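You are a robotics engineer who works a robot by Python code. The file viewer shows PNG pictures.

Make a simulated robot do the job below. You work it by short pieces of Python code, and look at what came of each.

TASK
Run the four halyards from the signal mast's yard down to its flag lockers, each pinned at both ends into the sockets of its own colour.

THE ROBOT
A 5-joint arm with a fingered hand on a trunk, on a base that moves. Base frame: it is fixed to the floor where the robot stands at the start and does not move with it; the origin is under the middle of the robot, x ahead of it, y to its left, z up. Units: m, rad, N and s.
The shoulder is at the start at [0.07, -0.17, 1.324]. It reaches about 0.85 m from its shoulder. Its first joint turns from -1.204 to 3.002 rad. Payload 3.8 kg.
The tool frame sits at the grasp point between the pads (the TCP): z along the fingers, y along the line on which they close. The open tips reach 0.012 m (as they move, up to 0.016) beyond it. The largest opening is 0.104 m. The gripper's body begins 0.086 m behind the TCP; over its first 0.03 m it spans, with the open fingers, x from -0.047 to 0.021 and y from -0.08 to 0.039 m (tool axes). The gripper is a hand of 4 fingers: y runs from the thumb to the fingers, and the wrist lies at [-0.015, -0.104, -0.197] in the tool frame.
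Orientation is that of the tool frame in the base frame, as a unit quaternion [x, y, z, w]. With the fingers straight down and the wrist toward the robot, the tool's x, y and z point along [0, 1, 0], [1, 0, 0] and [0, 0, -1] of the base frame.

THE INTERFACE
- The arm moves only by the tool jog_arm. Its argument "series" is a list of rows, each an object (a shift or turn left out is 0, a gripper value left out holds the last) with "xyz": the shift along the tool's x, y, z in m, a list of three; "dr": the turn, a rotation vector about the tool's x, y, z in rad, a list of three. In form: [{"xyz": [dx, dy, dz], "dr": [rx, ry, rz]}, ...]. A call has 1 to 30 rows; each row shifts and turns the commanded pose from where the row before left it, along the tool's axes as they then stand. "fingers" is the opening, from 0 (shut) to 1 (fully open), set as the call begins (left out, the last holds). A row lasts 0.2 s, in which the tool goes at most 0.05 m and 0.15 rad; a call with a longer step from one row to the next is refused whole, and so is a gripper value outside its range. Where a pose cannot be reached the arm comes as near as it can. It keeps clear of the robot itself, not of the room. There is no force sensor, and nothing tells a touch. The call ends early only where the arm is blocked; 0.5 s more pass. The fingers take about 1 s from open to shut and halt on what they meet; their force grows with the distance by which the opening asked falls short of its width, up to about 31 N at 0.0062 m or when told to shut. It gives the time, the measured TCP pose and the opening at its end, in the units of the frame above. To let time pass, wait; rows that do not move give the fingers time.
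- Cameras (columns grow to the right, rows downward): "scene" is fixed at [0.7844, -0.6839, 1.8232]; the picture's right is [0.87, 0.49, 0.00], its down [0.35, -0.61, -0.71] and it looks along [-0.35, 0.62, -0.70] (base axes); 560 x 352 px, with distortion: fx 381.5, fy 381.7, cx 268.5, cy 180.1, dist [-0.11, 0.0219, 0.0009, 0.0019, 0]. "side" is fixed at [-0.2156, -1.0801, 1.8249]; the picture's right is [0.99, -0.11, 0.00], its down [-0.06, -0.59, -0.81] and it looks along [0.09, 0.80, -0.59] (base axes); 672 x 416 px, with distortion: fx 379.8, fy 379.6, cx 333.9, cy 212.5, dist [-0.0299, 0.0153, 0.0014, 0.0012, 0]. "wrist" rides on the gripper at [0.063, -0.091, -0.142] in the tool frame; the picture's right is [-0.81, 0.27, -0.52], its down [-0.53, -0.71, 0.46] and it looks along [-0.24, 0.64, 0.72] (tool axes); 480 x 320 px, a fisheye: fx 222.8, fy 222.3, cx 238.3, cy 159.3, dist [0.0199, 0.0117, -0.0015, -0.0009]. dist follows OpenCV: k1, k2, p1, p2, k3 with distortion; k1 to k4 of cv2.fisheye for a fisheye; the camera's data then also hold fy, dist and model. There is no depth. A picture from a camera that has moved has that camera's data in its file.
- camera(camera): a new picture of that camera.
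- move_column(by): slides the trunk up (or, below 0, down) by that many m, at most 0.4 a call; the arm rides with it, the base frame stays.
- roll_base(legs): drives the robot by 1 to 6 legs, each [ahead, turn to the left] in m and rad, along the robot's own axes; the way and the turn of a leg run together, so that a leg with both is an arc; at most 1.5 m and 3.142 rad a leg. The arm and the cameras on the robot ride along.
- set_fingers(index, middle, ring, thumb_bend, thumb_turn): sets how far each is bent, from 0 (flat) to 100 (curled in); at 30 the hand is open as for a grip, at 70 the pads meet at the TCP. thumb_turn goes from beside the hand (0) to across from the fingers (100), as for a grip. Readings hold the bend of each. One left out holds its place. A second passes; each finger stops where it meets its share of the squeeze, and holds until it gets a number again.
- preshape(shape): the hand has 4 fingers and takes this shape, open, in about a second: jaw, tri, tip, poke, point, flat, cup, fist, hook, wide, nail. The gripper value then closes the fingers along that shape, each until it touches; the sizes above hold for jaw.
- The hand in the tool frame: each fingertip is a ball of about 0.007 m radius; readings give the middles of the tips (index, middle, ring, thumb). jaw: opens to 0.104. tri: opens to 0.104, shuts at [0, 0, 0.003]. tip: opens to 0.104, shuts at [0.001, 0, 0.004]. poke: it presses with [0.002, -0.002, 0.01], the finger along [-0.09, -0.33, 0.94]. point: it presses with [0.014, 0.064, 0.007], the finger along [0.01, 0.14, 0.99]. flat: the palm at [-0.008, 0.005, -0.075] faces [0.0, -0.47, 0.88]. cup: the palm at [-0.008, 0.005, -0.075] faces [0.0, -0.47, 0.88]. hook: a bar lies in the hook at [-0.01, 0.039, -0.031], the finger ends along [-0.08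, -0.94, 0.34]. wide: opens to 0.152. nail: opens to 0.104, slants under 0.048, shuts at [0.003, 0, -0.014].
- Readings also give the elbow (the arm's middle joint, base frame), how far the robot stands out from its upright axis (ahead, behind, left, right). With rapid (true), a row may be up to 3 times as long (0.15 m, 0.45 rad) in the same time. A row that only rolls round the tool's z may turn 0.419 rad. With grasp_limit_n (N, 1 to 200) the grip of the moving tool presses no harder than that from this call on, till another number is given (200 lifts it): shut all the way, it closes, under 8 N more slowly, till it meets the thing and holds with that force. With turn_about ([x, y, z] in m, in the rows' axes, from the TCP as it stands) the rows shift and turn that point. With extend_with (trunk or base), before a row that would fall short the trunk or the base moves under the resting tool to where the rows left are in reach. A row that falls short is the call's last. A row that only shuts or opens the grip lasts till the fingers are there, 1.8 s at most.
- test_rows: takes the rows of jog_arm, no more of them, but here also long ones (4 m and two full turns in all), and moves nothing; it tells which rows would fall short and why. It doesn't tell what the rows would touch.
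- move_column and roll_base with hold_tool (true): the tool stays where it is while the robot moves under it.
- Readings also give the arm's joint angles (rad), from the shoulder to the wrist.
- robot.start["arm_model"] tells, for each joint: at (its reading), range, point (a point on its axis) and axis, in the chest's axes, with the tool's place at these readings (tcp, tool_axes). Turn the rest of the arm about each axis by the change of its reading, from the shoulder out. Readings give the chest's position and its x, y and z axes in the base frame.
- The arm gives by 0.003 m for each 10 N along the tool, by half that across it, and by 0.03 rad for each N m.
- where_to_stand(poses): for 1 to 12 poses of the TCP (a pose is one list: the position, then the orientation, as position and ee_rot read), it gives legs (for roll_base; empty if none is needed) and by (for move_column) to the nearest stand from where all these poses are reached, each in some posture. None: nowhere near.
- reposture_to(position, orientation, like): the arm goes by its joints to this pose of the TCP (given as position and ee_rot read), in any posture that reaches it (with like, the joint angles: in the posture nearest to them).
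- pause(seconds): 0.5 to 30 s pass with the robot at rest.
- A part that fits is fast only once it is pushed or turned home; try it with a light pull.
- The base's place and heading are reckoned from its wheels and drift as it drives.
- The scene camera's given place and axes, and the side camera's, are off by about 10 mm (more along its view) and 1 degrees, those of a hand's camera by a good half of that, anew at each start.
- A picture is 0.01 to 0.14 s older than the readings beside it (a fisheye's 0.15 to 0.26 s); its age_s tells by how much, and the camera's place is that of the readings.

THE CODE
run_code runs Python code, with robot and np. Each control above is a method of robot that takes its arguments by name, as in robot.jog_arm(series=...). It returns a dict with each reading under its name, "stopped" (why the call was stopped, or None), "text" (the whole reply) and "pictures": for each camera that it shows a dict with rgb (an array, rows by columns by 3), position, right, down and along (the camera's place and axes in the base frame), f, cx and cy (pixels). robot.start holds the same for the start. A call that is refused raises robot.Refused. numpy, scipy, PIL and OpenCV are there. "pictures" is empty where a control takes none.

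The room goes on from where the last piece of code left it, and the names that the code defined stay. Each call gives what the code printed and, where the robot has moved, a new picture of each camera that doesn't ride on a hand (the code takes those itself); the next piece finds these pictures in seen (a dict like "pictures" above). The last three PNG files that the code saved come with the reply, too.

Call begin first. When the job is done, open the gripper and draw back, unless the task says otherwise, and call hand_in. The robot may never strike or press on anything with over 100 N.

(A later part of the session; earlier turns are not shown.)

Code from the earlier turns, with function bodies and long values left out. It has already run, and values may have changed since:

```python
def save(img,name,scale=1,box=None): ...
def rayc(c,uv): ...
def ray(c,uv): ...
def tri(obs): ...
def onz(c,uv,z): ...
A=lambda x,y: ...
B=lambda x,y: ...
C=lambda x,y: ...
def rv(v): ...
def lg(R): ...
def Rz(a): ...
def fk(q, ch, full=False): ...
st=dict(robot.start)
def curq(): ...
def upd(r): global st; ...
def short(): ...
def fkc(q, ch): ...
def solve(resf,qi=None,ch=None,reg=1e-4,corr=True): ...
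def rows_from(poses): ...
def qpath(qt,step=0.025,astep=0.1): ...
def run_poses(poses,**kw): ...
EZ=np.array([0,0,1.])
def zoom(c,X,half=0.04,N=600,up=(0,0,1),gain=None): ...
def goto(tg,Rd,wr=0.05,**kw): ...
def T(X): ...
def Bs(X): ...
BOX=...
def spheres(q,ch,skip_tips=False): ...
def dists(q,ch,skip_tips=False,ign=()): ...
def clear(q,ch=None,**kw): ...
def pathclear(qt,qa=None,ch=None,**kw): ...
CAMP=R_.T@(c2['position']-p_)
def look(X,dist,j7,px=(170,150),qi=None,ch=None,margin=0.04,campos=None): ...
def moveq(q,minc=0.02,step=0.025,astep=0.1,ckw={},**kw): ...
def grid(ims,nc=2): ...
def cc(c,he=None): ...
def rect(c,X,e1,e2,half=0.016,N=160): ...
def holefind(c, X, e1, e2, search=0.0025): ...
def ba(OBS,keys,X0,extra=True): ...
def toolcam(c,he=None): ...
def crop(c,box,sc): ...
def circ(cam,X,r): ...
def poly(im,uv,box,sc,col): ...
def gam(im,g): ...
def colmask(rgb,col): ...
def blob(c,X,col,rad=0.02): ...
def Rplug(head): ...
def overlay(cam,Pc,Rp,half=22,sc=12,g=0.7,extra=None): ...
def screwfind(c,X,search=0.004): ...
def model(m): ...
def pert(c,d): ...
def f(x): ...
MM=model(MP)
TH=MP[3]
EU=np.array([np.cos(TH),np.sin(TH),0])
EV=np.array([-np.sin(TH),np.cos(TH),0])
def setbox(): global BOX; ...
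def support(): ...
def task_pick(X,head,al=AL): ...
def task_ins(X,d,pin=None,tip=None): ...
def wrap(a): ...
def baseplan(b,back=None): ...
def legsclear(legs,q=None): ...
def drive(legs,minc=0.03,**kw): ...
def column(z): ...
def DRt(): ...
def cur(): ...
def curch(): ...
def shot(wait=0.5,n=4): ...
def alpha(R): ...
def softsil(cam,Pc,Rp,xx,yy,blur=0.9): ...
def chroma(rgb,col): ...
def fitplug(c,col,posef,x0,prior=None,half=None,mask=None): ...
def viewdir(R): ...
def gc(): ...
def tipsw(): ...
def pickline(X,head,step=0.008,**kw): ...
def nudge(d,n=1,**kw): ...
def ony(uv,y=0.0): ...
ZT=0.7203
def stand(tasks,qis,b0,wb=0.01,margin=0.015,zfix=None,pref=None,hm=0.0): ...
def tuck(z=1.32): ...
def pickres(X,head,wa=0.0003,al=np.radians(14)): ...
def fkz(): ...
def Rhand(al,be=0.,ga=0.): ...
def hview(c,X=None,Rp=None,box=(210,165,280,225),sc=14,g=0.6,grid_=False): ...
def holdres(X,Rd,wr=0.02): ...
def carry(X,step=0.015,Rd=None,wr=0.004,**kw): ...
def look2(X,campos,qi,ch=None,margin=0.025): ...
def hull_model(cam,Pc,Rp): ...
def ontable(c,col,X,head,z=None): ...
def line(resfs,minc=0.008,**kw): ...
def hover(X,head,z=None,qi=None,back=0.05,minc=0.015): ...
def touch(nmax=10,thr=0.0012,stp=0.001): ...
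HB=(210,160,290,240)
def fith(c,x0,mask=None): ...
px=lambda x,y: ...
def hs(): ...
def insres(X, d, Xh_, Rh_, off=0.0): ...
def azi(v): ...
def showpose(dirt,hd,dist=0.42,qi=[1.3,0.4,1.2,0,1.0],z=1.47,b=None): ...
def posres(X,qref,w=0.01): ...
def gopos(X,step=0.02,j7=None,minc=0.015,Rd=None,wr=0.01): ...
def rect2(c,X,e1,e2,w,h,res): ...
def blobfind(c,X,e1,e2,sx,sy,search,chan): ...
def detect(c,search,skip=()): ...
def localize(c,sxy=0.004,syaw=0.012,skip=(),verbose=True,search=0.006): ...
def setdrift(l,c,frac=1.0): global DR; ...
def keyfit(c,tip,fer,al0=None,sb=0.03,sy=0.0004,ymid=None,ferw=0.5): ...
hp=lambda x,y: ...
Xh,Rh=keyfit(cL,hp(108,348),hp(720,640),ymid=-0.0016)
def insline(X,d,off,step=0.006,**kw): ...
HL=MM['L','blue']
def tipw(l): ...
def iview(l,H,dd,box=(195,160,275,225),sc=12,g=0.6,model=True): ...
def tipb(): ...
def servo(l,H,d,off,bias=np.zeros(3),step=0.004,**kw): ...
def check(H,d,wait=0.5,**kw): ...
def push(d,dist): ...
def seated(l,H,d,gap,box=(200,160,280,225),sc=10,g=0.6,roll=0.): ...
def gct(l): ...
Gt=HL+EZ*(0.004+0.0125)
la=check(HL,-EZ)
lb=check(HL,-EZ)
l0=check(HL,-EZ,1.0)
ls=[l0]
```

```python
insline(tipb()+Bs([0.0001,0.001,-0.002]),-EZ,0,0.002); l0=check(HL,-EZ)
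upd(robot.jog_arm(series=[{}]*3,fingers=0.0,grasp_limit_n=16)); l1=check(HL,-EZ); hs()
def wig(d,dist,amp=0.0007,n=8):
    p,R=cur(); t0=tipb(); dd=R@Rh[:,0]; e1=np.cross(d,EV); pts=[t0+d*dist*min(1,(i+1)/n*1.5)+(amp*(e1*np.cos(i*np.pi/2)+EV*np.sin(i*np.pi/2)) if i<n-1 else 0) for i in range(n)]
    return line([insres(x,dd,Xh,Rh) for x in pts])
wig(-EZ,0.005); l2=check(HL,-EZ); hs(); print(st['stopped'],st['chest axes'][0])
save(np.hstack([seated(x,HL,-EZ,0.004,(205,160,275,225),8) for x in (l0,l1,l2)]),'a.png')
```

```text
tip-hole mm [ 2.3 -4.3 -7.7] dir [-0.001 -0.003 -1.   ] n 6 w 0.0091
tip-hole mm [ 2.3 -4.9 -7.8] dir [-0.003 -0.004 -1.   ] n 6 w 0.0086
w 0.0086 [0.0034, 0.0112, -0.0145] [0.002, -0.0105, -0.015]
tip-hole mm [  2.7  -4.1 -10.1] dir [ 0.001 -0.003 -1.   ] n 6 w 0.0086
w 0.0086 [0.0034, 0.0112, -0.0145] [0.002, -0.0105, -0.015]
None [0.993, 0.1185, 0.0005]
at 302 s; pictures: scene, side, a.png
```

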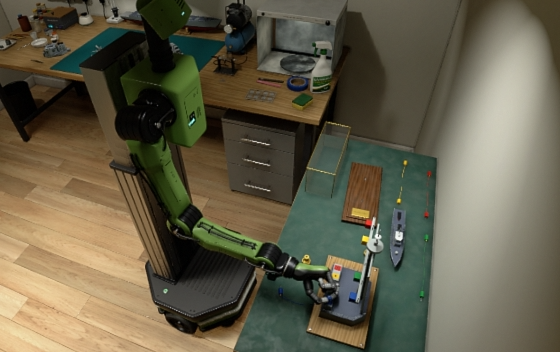

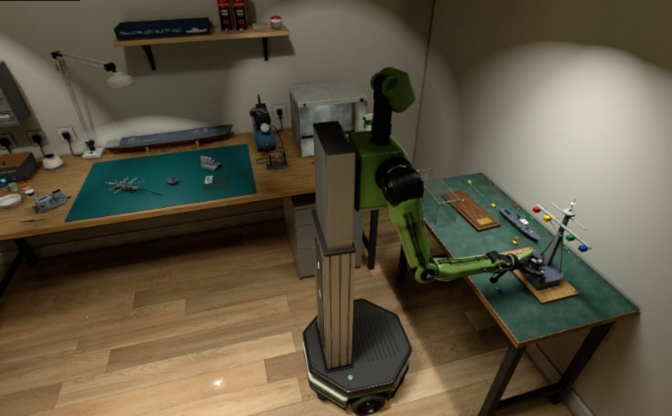

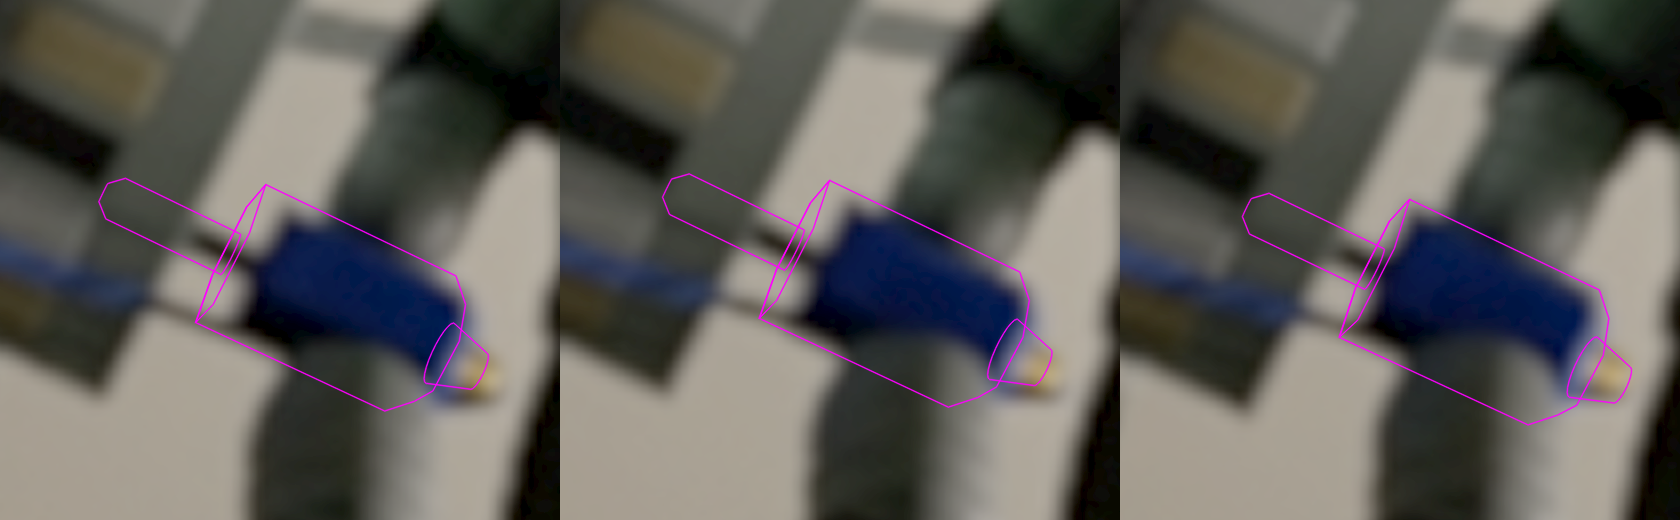

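```python
ls=[]
for i in range(2):
    wig(-EZ,0.003); ls.append(check(HL,-EZ)); hs(); print(st['stopped'],st['chest axes'][0],curq())
save(np.hstack([seated(x,HL,-EZ,0.004,(205,160,275,225),10) for x in ls]),'a.png')
```

```text
tip-hole mm [  3.2  -3.8 -11.8] dir [ 0.005 -0.003 -1.   ] n 6 w 0.0083
w 0.0083 [0.0029, 0.0098, -0.0148] [0.0009, -0.0118, -0.0145]
None [0.993, 0.1184, 0.0006] [ 0.208  0.089  1.353 -0.175 -1.374]
tip-hole mm [  3.6  -4.2 -15.6] dir [ 0.004 -0.002 -1.   ] n 5 w 0.0082
w 0.0082 [0.0029, 0.0098, -0.0148] [0.0009, -0.0106, -0.0145]
None [0.993, 0.1184, 0.0006] [ 0.209  0.091  1.335 -0.159 -1.372]
at 307 s; pictures: scene, side, a.png
```

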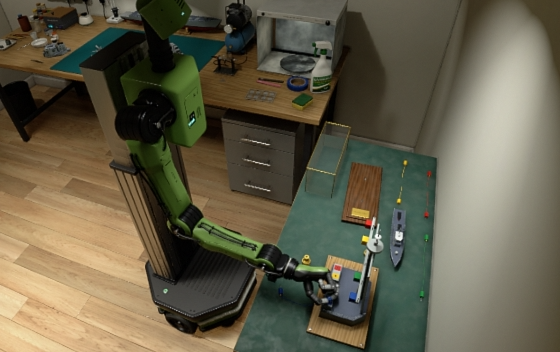

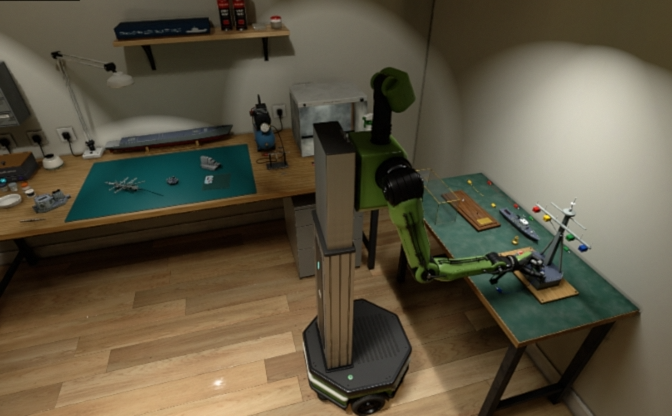

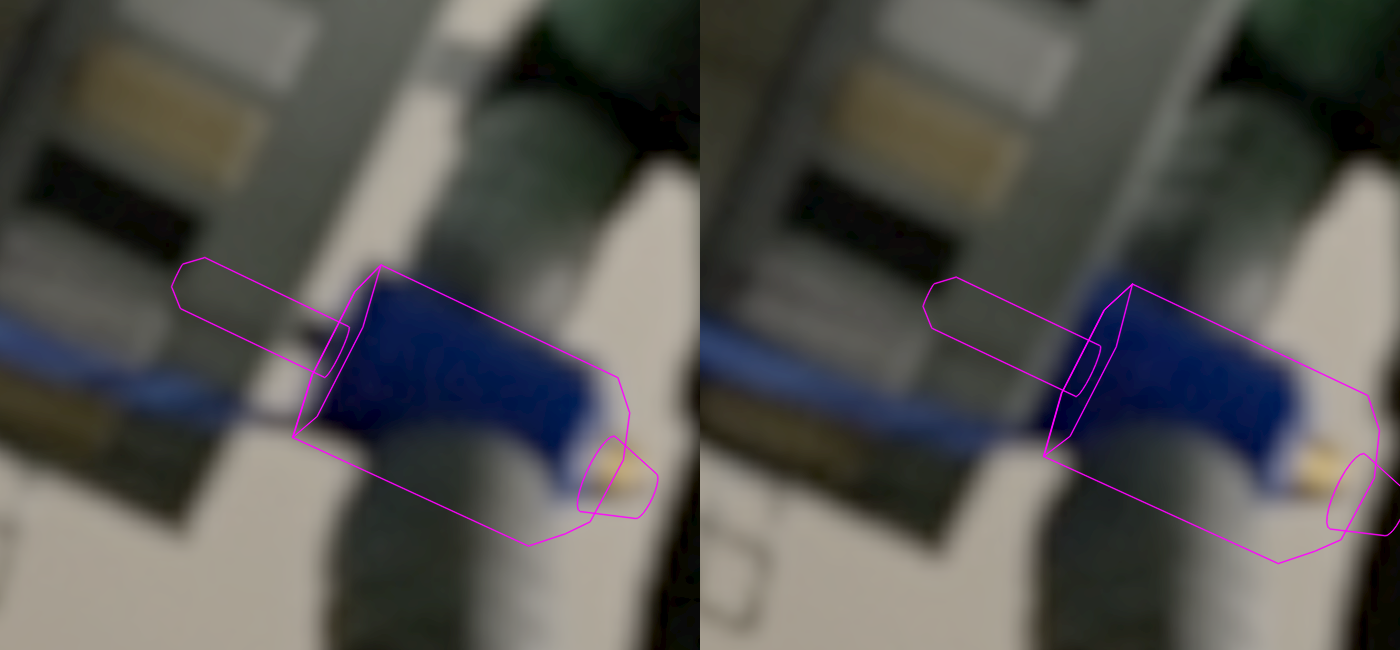

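```python
push(-EZ,0.0015); la=check(HL,-EZ)
push(-EZ,-0.0045); lb=check(HL,-EZ)
upd(robot.jog_arm(series=[{}]*3,fingers=0.0,grasp_limit_n=9))
push(-EZ,-0.0015); lc=check(HL,-EZ)
push(-EZ,0.0015)
upd(robot.jog_arm(series=[{}]*2,fingers=0.24)); ld=check(HL,-EZ)
save(grid([seated(x,HL,-EZ,0.0,(205,160,275,225),10) for x in (la,lb,lc,ld)]),'a.png')
```

```text
tip-hole mm [  3.7  -4.2 -15.9] dir [ 0.006 -0.002 -1.   ] n 5 w 0.0082
tip-hole mm [  3.3  -4.6 -15.1] dir [ 0.    -0.002 -1.   ] n 5 w 0.0082
tip-hole mm [  2.7  -4.1 -14.7] dir [-0.002 -0.003 -1.   ] n 5 w 0.0078
tip-hole mm [  2.7  -4.  -15.6] dir [-0.001 -0.004 -1.   ] n 5 w 0.0259
at 314 s; pictures: scene, side, a.png
```

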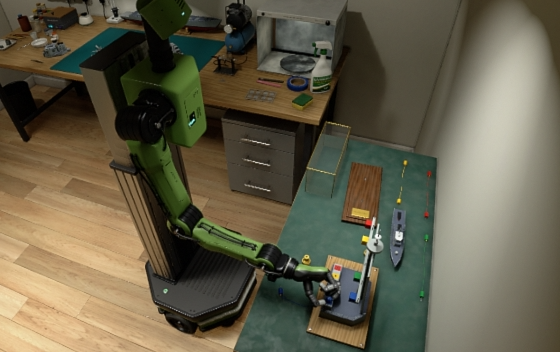

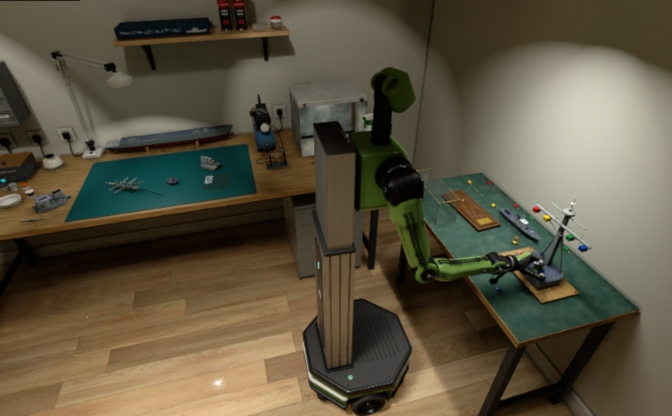

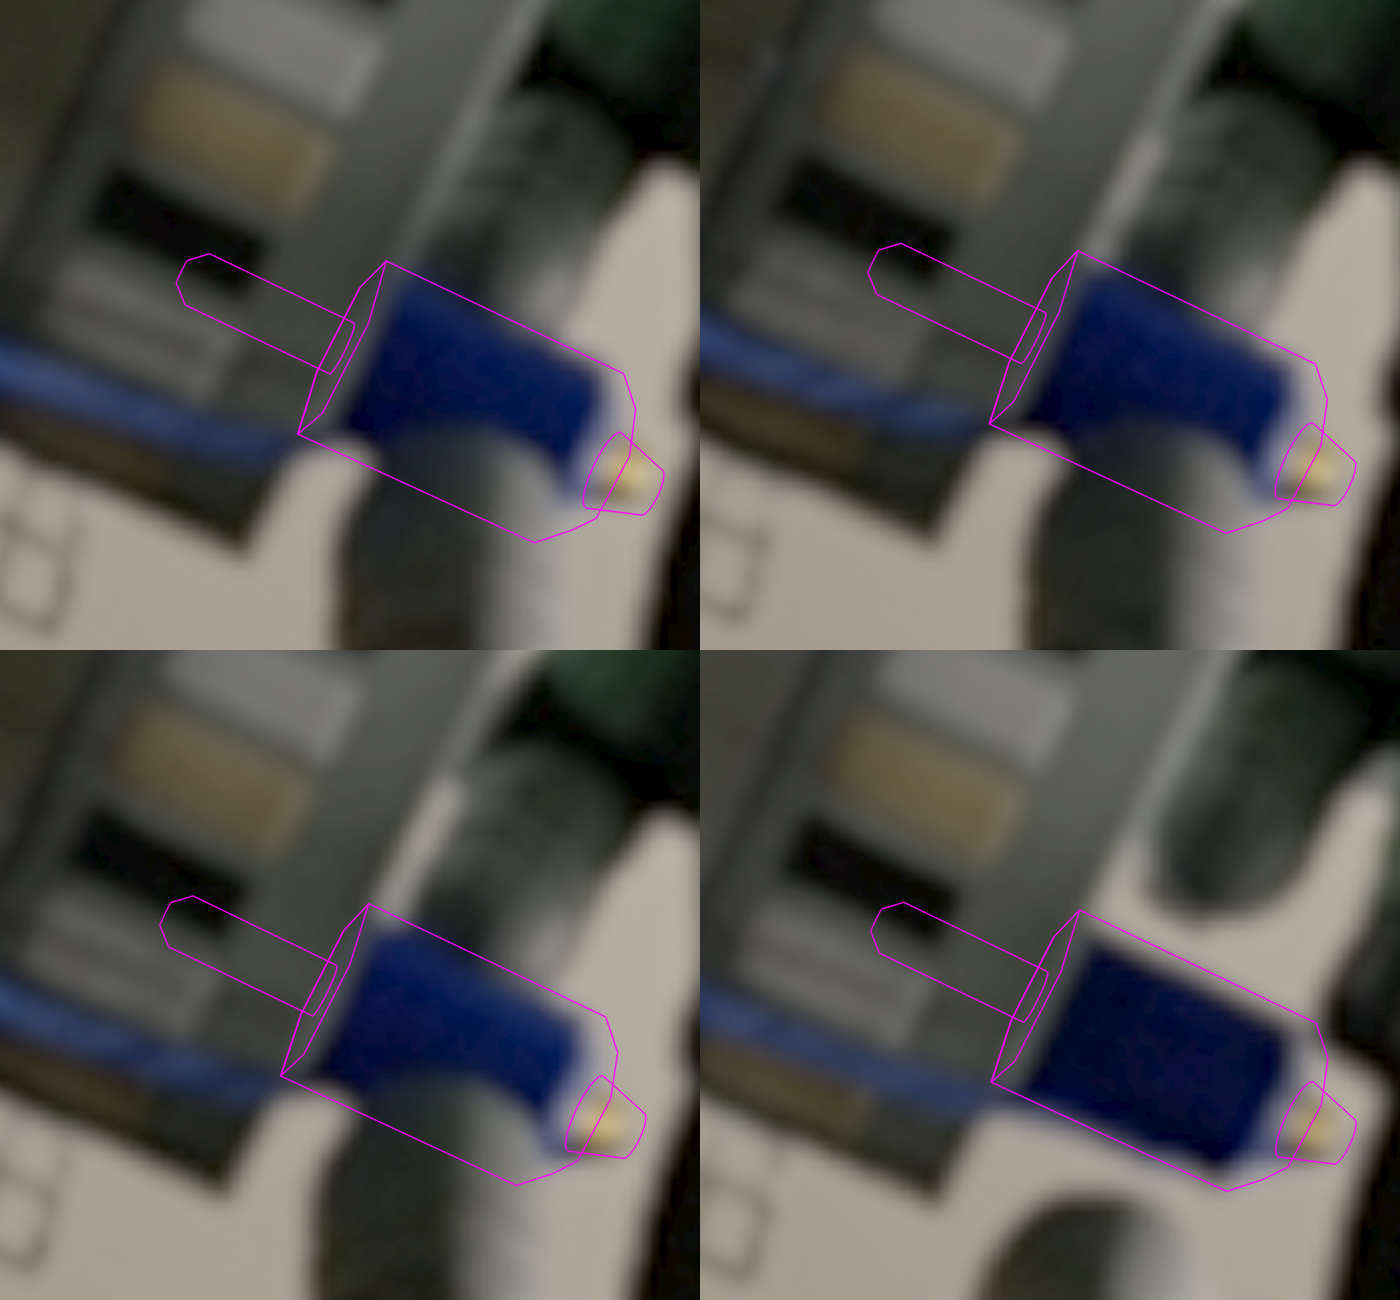

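```python
p,R=cur(); hb=-R[:,2].copy(); hb[2]=0; hb/=np.linalg.norm(hb)
insline(tipb()+0.006*EZ,-EZ,0,0.003)
insline(tipb()+0.022*hb+0.004*EZ,-EZ,0,0.005)
insline(tipb()+0.02*hb+0.05*EZ-0.01*EU,-EZ,0,0.012)
c=shot(); l=localize(c); short()
i1=l['rgb']
column(1.28)
q=np.array([0.0,0.1,1.75,-0.95,0.3]); print(pathclear(q),T(fk(q,curch())[0]))
moveq(q); c=shot(); l=localize(c)
save(np.hstack([i1,l['rgb']]),'a.png',1.7); save(zoom(l,HL+0.01*EZ,0.04,600,gain=0.7)[0],'b.png')
```

```text
loc [-0.0001 -0.0007  0.0009  0.0002 -0.0007  0.    ] sd [0.0004 0.0009 0.0006] Yr:0.0 S1:0.1 F0:0.0 F1:0.1 F2:0.2 F3:0.1
t 318.3 p [ 0.6379 -0.1254  0.8631] q [ 0.079  0.051  1.728 -0.424 -1.41 ] ch [-0.0053  0.0264  1.2206  0.1116] w 0.0259 stop None
(np.float64(0.0681), 2, 'lockers') [ 0.5101 -0.1945  0.7876]
loc [-0.0004  0.0018  0.0002 -0.0013  0.0007  0.0001] sd [0.0005 0.001  0.0007] Lr:0.1 Ly:0.1 Lg:0.1 Yb:0.1 S0:0.1 S2:0.6 S3:1.7 F0:0.1 F1:0.1 F2:0.1
at 324 s; pictures: scene, side, a.png, b.png
```

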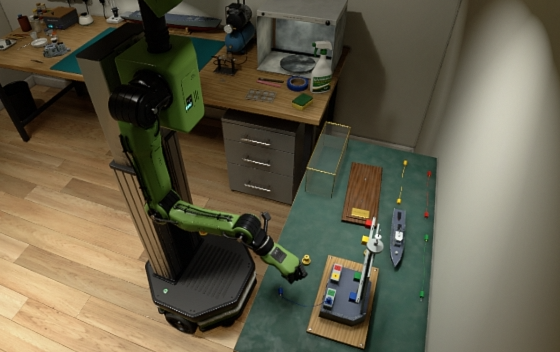

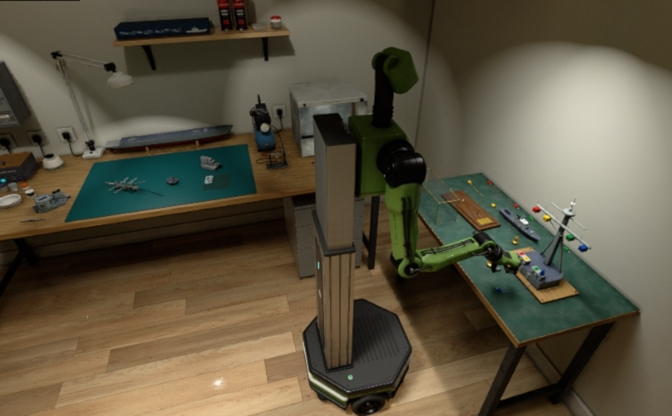

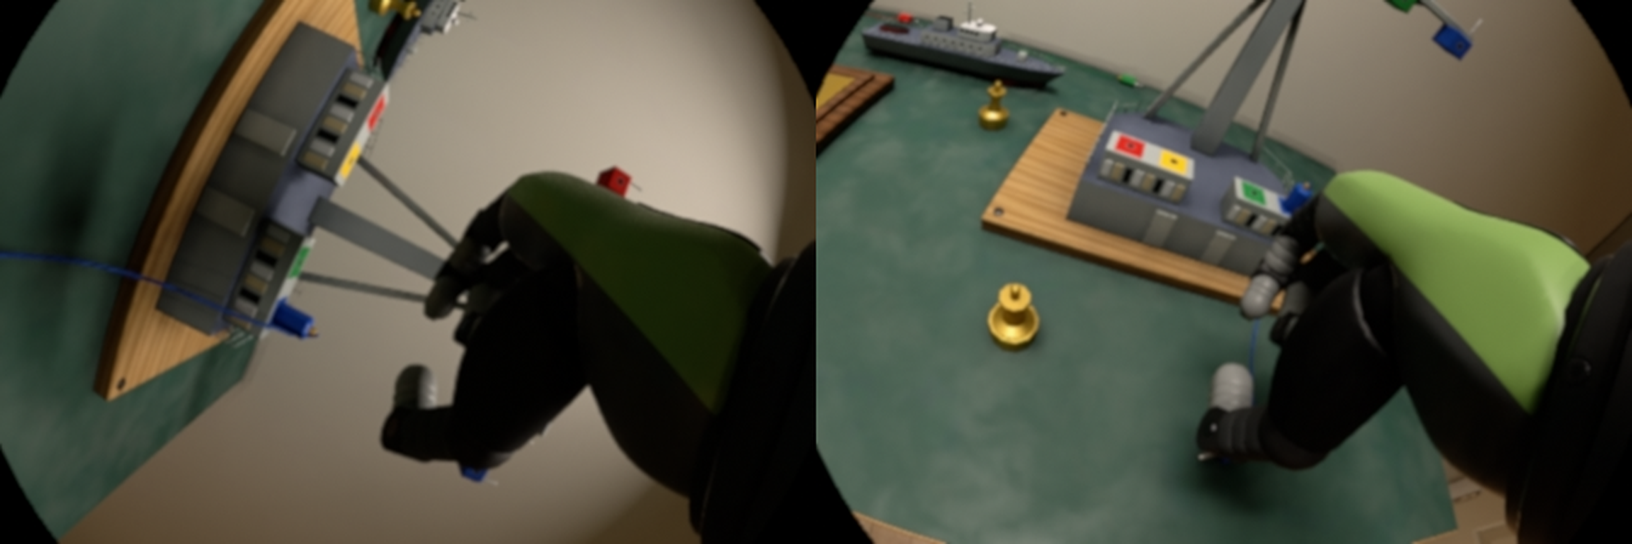

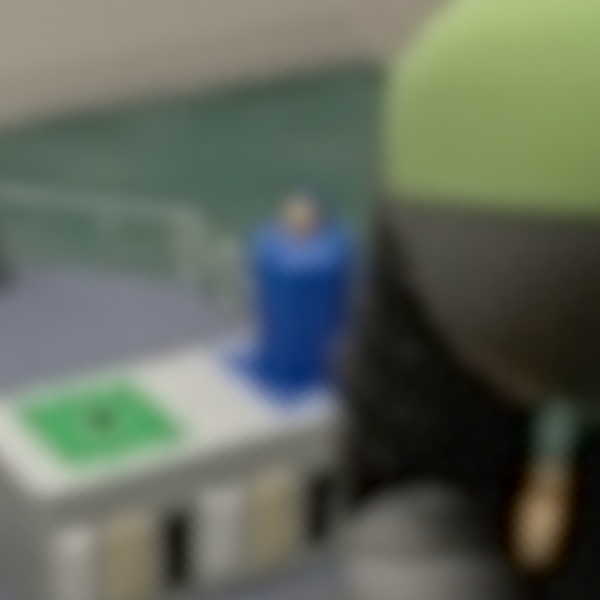

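```python
SKIP={('L','blue')}
_loc=localize
def localize(c,sxy=0.004,syaw=0.012,skip=None,verbose=True,search=0.006): return _loc(c,sxy,syaw,SKIP if skip is None else skip,verbose,search)
BOX['p_lblue']=([0.630,-0.256,0.79],[0.645,-0.241,0.82])
q=np.array([-0.05,0.28,1.85,-1.0,0.5]); print(pathclear(q),T(fk(q,curch())[0]))
moveq(q); c=shot(); l=localize(c)
XB,hB=ontable(l,'blue',Bs([0.485,-0.225,0.726]),TH+np.radians(118)); print(XB,T(XB),np.degrees(hB-TH))
save(l['rgb'],'a.png',2); save(overlay(l,XB,Rplug(hB),35,10),'b.png')
```

```text
(np.float64(0.0692), 4, 'table') [ 0.4919 -0.2654  0.8139]
loc [-0.0002  0.0004  0.0024 -0.0008 -0.0013 -0.0007] sd [0.0008 0.001  0.0007] Lr:0.1 Ly:0.0 Lg:0.0 S0:0.2 S1:0.0 S2:0.4 F0:0.1 F1:0.0 F2:0.0 F3:0.1
[ 0.5166 -0.1458  0.7263] [ 0.4854 -0.2292  0.7263] 110.9809804281792
at 326 s; pictures: scene, side, a.png, b.png
```

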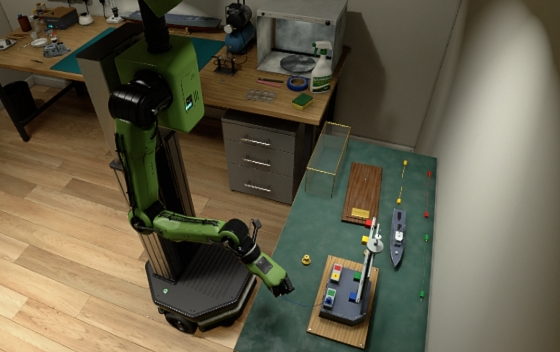

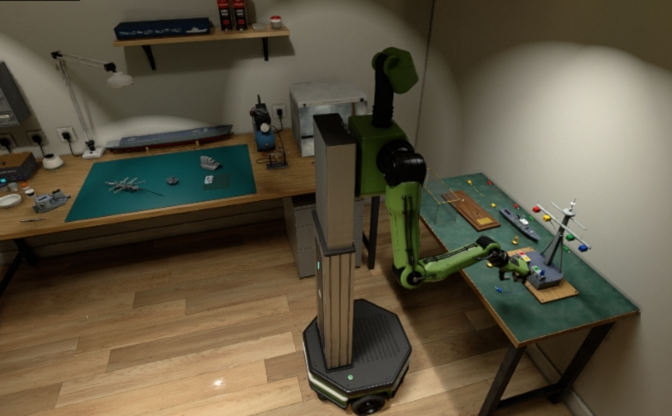

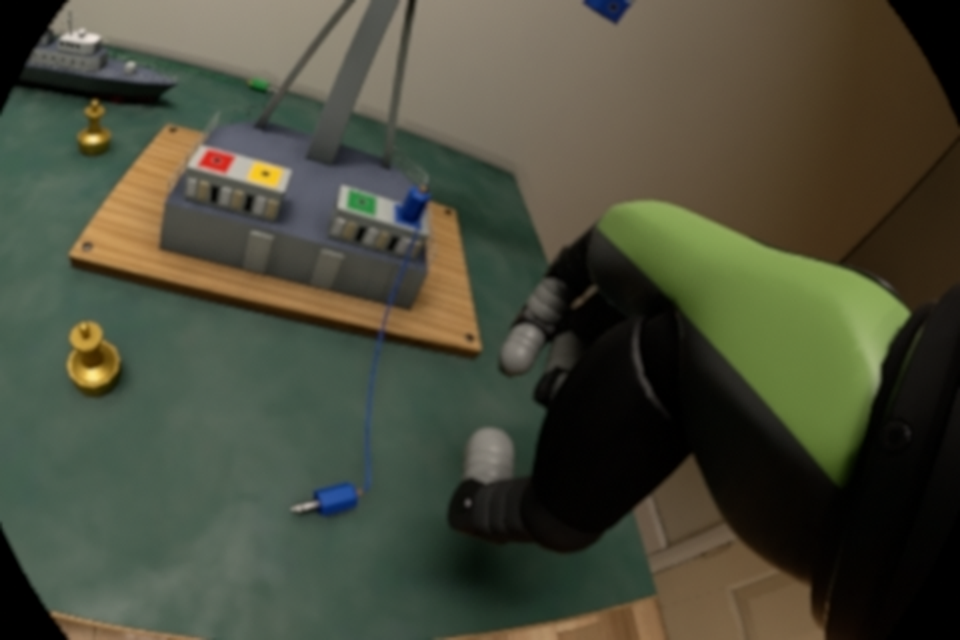

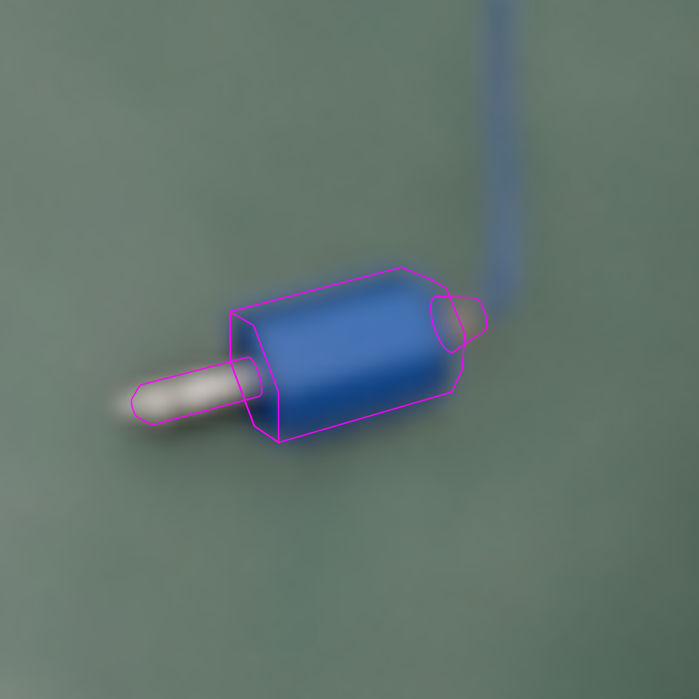

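```python
setdrift(l,c,0.6)
XhN=np.array([0.0045,-0.0017,-0.0105]); RhN=Rhand(np.radians(11))
def task_ins2(H,d,depth=0.008): return insres(H,d,XhN,RhN,-depth)
HY=MM['Y','blue']
b,o=stand([task_pick(XB+[0,0,0.002],hB,np.radians(13)),task_ins2(HY,EU)],[[0,0.1,1.6,-0.8,0.4],[0.5,0.3,1.5,-1.4,1.9]],curch()[[0,1,3]],wb=0.002,zfix=1.33)
for q,ch in o:
    p,R=fk(q,ch); print('y',T(R[:,1]),'z',T(R[:,2]),'cam',T(p+R@CAMP),'elbow',T(fk(q,ch,True)[2][2]))
print(baseplan(b))
b2,o2=stand([task_ins2(HY,EU)],[[0.5,0.1,1.5,-1.4,1.6]],curch()[[0,1,3]],wb=0.002,zfix=1.4)
for q,ch in o2:
    p,R=fk(q,ch); print('y',T(R[:,1]),'z',T(R[:,2]),'cam',T(p+R@CAMP),'elbow',T(fk(q,ch,True)[2][2]))
```

```text
DR [ 0.0006  0.0002 -0.0057]
base [ 0.0443 -0.4489  0.8721] table [-0.0305 -0.45  ] 40.5
  q [ 0.1426  0.0367  1.2119 -0.6765  0.4238] z 1.323 res 0.0 body clear 0.023 11 table
  q [ 0.699   0.2667  0.9436 -1.6     2.2135] z 1.403 res 0.0004 body clear 0.014 11 yard
y [0.9338 0.3578 0.0001] z [-0.0802  0.2098 -0.9744] cam [ 0.3896 -0.234   0.8657] elbow [ 0.1997 -0.4926  0.9918]
y [ 0.0016 -0.8731 -0.4876] z [ 0.192   0.4788 -0.8567] cam [ 0.701  -0.2985  1.1265] elbow [ 0.3683 -0.4501  1.1713]
[[0, 1.562203507735867], [-0.4771447482973773, 0], [0, -0.8031206202003731]]
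base [ 0.0655 -0.4108  0.6024] table [-0.0033 -0.416 ] 25.0
  q [ 0.6827  0.0476  1.0243 -1.5561  2.0981] z 1.4 res 0.0002 body clear 0.015 11 yard
y [ 0.0006 -0.777  -0.6295] z [ 0.1913  0.618  -0.7626] cam [ 0.7015 -0.327   1.1257] elbow [ 0.3533 -0.4544  1.1553]
at 326 s; pictures: none, as the robot has not moved
```

```python
tuck(); drive(baseplan(b))
hover(XB,hB,1.32,qi=o[0][0],back=0.07)
c=shot(); l=localize(c,0.01,0.03,search=0.009)
save(l['rgb'],'a.png',2)
XB,hB=ontable(c,'blue',XB,hB); print(XB,T(XB),np.degrees(hB-TH)); save(overlay(c,XB,Rplug(hB),35,10,g=0.55),'b.png')
```

```text
legs [[0.0, 1.564], [-0.477, 0.0], [0.0, -0.804]] (np.float64(0.1062), 4, 'glass') [ 0.0443 -0.4489  1.3205  0.8721]
t 337.8 p [ 0.4676 -0.1916  0.9613] q [-0.103  0.045  2.304 -1.299  0.295] ch [ 0.0521 -0.4571  1.3198  0.8986] w 0.0259 stop None
grasp q [ 0.1221  0.0416  1.2489 -0.6885  0.459 ] alpha 14.0 0.0
t 340.5 p [ 0.4781 -0.1528  0.7714] q [-0.01   0.007  1.599 -0.887  0.464] ch [ 0.0522 -0.4574  1.3198  0.8996] w 0.0259 stop None
loc [ 0.0017  0.0008 -0.0029 -0.0004 -0.0013 -0.0005] sd [0.0017 0.0016 0.0008] Ly:0.1 Lg:0.1 S0:0.4 S2:0.5 F0:0.2 F1:0.1
[ 0.5184 -0.1445  0.7263] [ 0.4874 -0.2282  0.7263] 108.52082798159961
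at 341 s; pictures: scene, side, a.png, b.png
```

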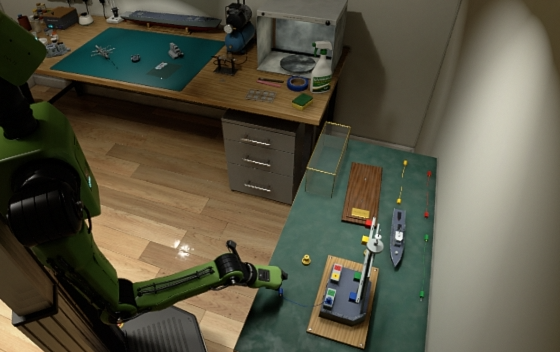

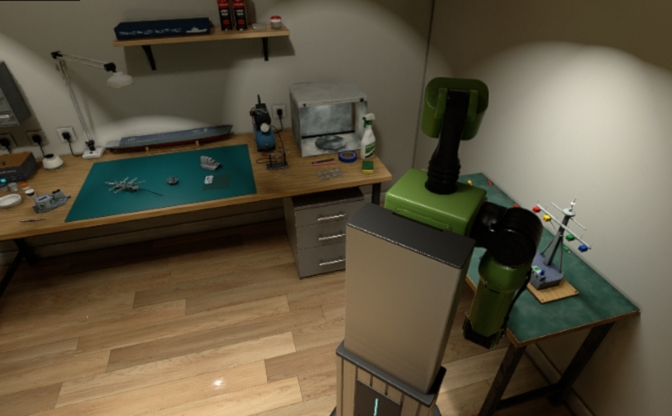

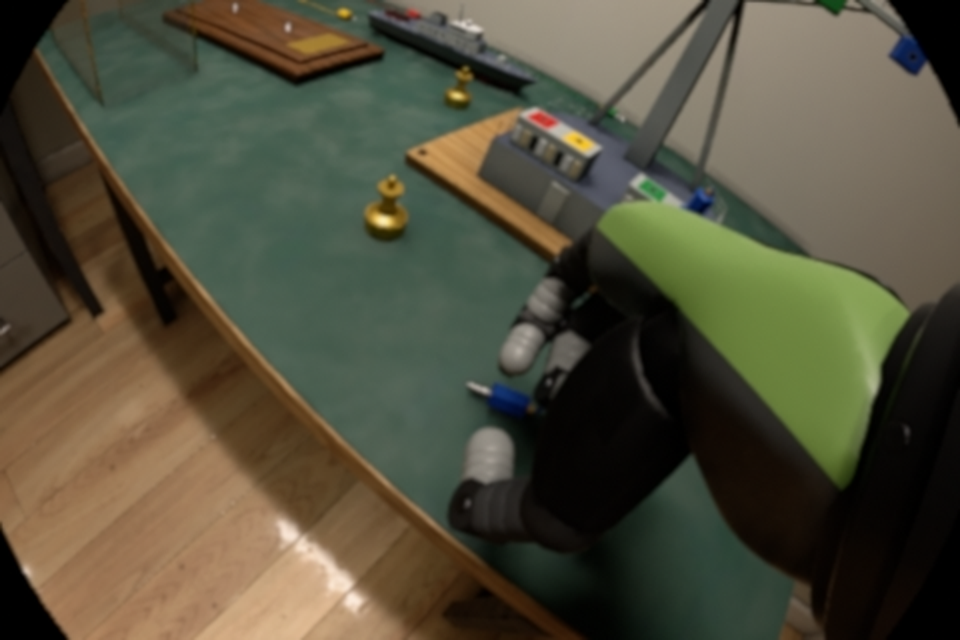

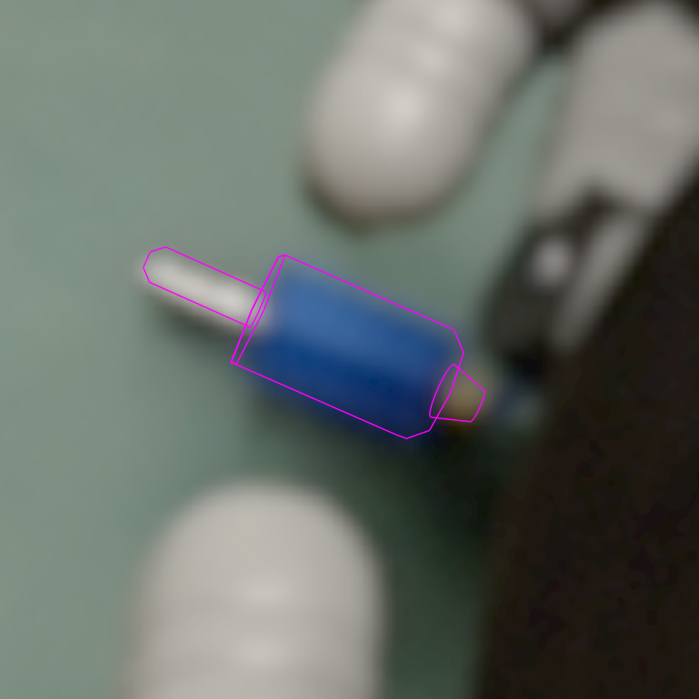

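```python
def descend(X,head,col,back=0.0025):
    pv=np.array([np.cos(head),np.sin(head),0])
    pickline(np.r_[X[:2],ZT+0.026]-back*pv,head,0.012)
    pickline(np.r_[X[:2],ZT+0.0135]-back*pv,head,0.004)
    c=shot(); X2,h2=ontable(c,col,X,head); rel=Rplug(head).T@(X2-gc()); print('rel',rel,'dhead',np.degrees(h2-head).round(1),'alpha',alpha(cur()[1]).round(1))
    im=overlay(c,X2,Rplug(h2),35,10,g=0.6)
    return X2,h2,rel,im
def grab(head,rel,back=0.0025,force=9):
    g=gc()+Rplug(head)@[rel[0]-back,rel[1],0]; g[2]=ZT+0.0105
    pickline(g,head,0.004,fingers=0.21)
    d=touch(8)
    nudge([0,0,d+0.0001]); print(gc(),fkz())
    c0=shot()
    upd(robot.jog_arm(series=[{}],fingers=0.0,grasp_limit_n=force)); hs()
    ca=shot(1.0); hs()
    nudge([0,0,0.016],4); cb=shot(); hs()
    return c0,ca,cb
hB=TH+np.radians(109.5)
X2,h2,rel,im=descend(XB,hB,'blue'); save(im,'a.png')
```

```text
rel [ 0.0007 -0.0007 -0.0071] dhead 2.8 alpha 14.9
at 344 s; pictures: scene, side, a.png
```

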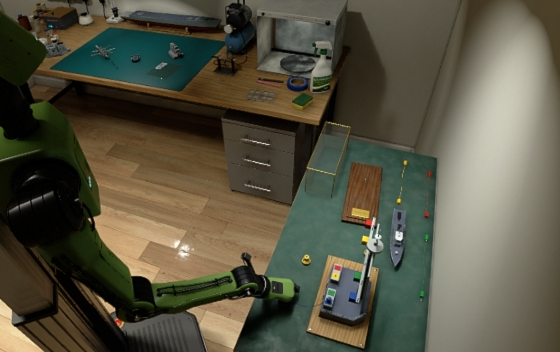

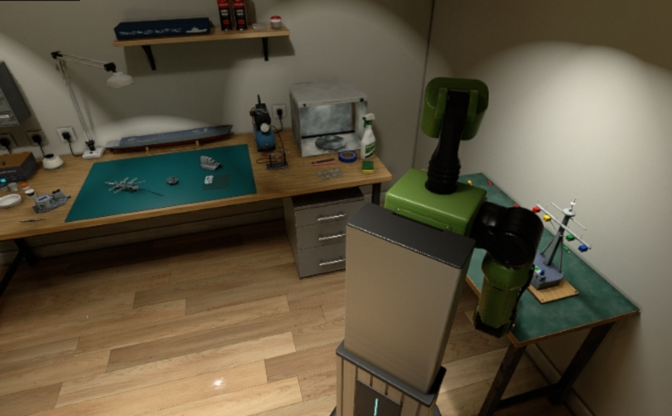

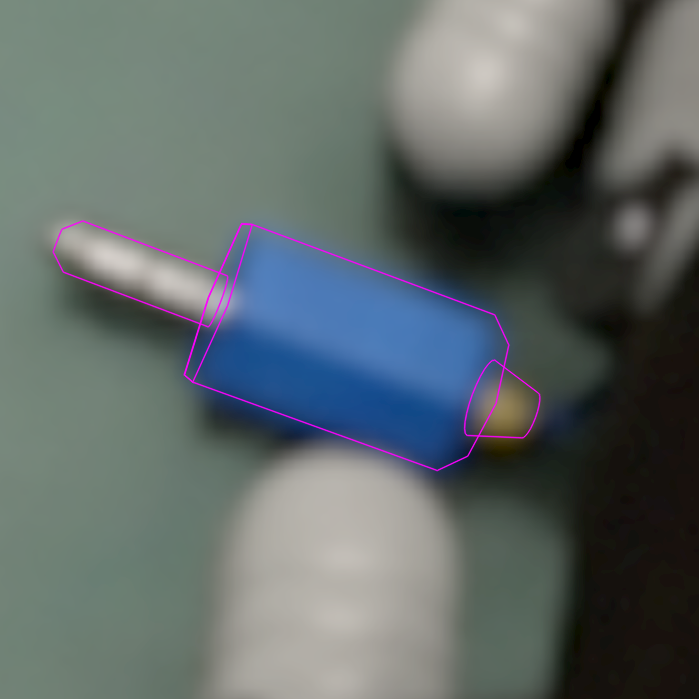

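```python
c0,ca,cb=grab(hB,rel)
save(np.hstack([gam(crop(x,HB,6),0.6) for x in (c0,ca,cb)]),'a.png'); save(hview(cb,XhN,RhN),'b.png')
```

```text
0 0.7304 0.7305 0.0001 | 1 0.7288 0.7296 0.0002 | 2 0.7285 0.7281 -0.0003 | 3 0.7284 0.7286 0.0012 | 
[ 0.5204 -0.1496  0.7285] [ 0.5203 -0.1496  0.7283]
w 0.0112 [0.0033, 0.0126, -0.0125] [0.0024, -0.0139, -0.0146]
w 0.0076 [0.0036, 0.01, -0.0146] [0.0032, -0.0129, -0.0161]
w 0.0075 [0.0036, 0.01, -0.0146] [0.0032, -0.0129, -0.0161]
at 350 s; pictures: scene, side, a.png, b.png
```

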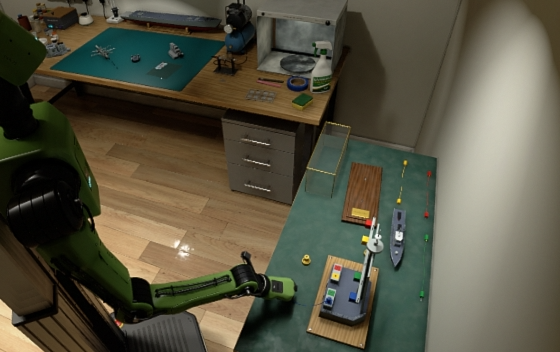

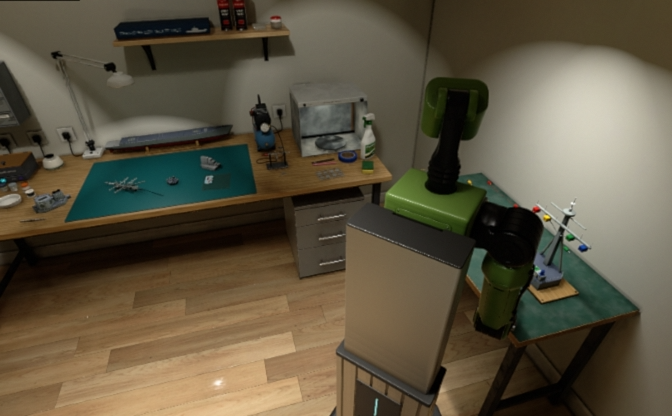

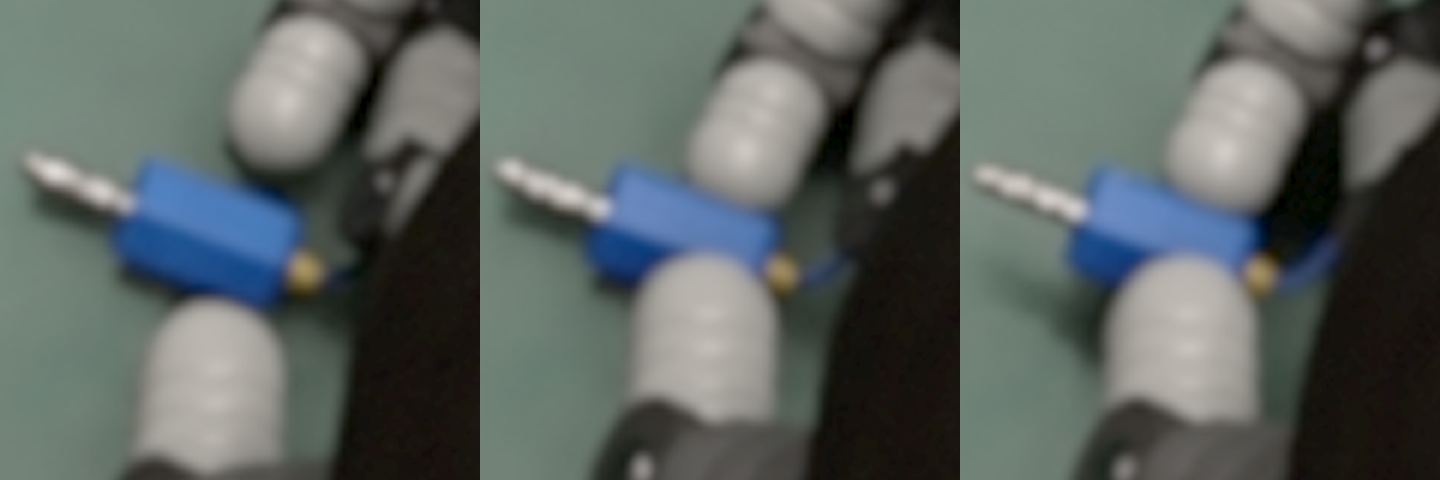

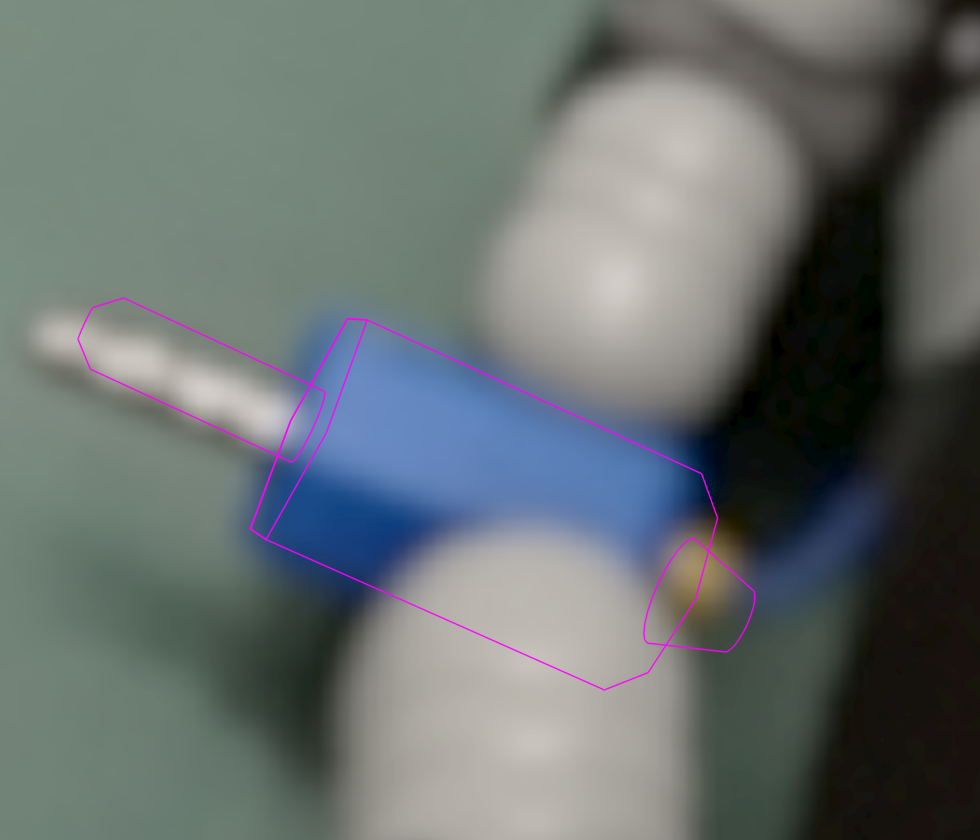

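```python
Xh,Rh=keyfit(cb,hp(52,338),hp(702,572),ymid=-0.0016)
def anchor(col): return MM['L',col]+EZ*0.025
def cordlen(q,ch,col):
    p,R=fk(q,ch); return np.linalg.norm(p+R@(Xh-0.0145*Rh[:,0])-anchor(col))
ch=curch().copy(); ch[2]=1.40
qa=curq(); print(cordlen(qa,ch,'blue'))
q1,res=solve(insres(HY,EU,Xh,Rh,0.04),qi=o[1][0],ch=ch); print(q1,res)
q2,res=solve(insres(HY,EU,Xh,Rh,-0.0125),qi=q1,ch=ch); print(q2,res,clear(q2,ch))
for s_ in np.linspace(0,1,8):
    q=qa+(q1-qa)*s_; p,R=fk(q,ch); print(T(p+R@Xh),round(cordlen(q,ch,'blue'),3),clear(q,ch))
```

```text
centre [ 0.0071 -0.0019 -0.0112] rel [ 0.0049 -0.0002  0.0026] al,be [19.9945 -0.3467] tip [ 0.0287 -0.002  -0.0033] res [ 0.7  0.2 -1.  -0.7  0.6 -0.2  0. ]
0.14793099858010858
[ 0.4219  0.2454  1.4036 -1.6654  2.4301] [ 0.  0. -0. -0.  0. -0.]
[ 0.5759  0.2772  1.133  -1.5552  2.3764] [-0. -0.  0.  0. -0.  0.] (np.float64(0.0085), 4, 'yard')
[ 0.4849 -0.229   0.8218] 0.148 (np.float64(0.0958), 4, 'table')
[ 0.5044 -0.2307  0.838 ] 0.133 (np.float64(0.0807), 3, 'p_lblue')
[ 0.5254 -0.2349  0.8556] 0.12 (np.float64(0.0689), 3, 'p_lblue')
[ 0.5471 -0.2422  0.8744] 0.111 (np.float64(0.0673), 3, 'p_lblue')
[ 0.5687 -0.2531  0.8942] 0.109 (np.float64(0.072), 2, 'p_lblue')
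[ 0.5891 -0.2678  0.915 ] 0.117 (np.float64(0.0726), 5, 'yard')
[ 0.607  -0.2864  0.9369] 0.133 (np.float64(0.0658), 3, 'yard')
[ 0.6212 -0.3083  0.9601] 0.157 (np.float64(0.061), 4, 'yard')
at 350 s; pictures: none, as the robot has not moved
```

```python
column(1.40); moveq(q1,step=0.018,astep=0.12); hs(); short()
c=shot(); l=localize(c,0.003,0.008)
save(c['rgb'],'a.png',2.5); save(hview(c,Xh,Rh,box=(205,165,275,225)),'b.png')
```

```text
w 0.0059 [0.0035, 0.0091, -0.0128] [0.0028, -0.0128, -0.0157]
t 355.9 p [ 0.6607 -0.1957  0.9488] q [ 0.421  0.246  1.408 -1.665  2.431] ch [ 0.0536 -0.4571  1.3995  0.8996] w 0.0059 stop None
loc [ 0.0019  0.0021 -0.006  -0.0024 -0.0016  0.0003] sd [0.0006 0.0004 0.0008] Lr:0.2 Ly:0.1 Lg:0.4 Yb:0.1 S0:0.2 S2:0.6 S3:0.2
at 356 s; pictures: scene, side, a.png, b.png
```

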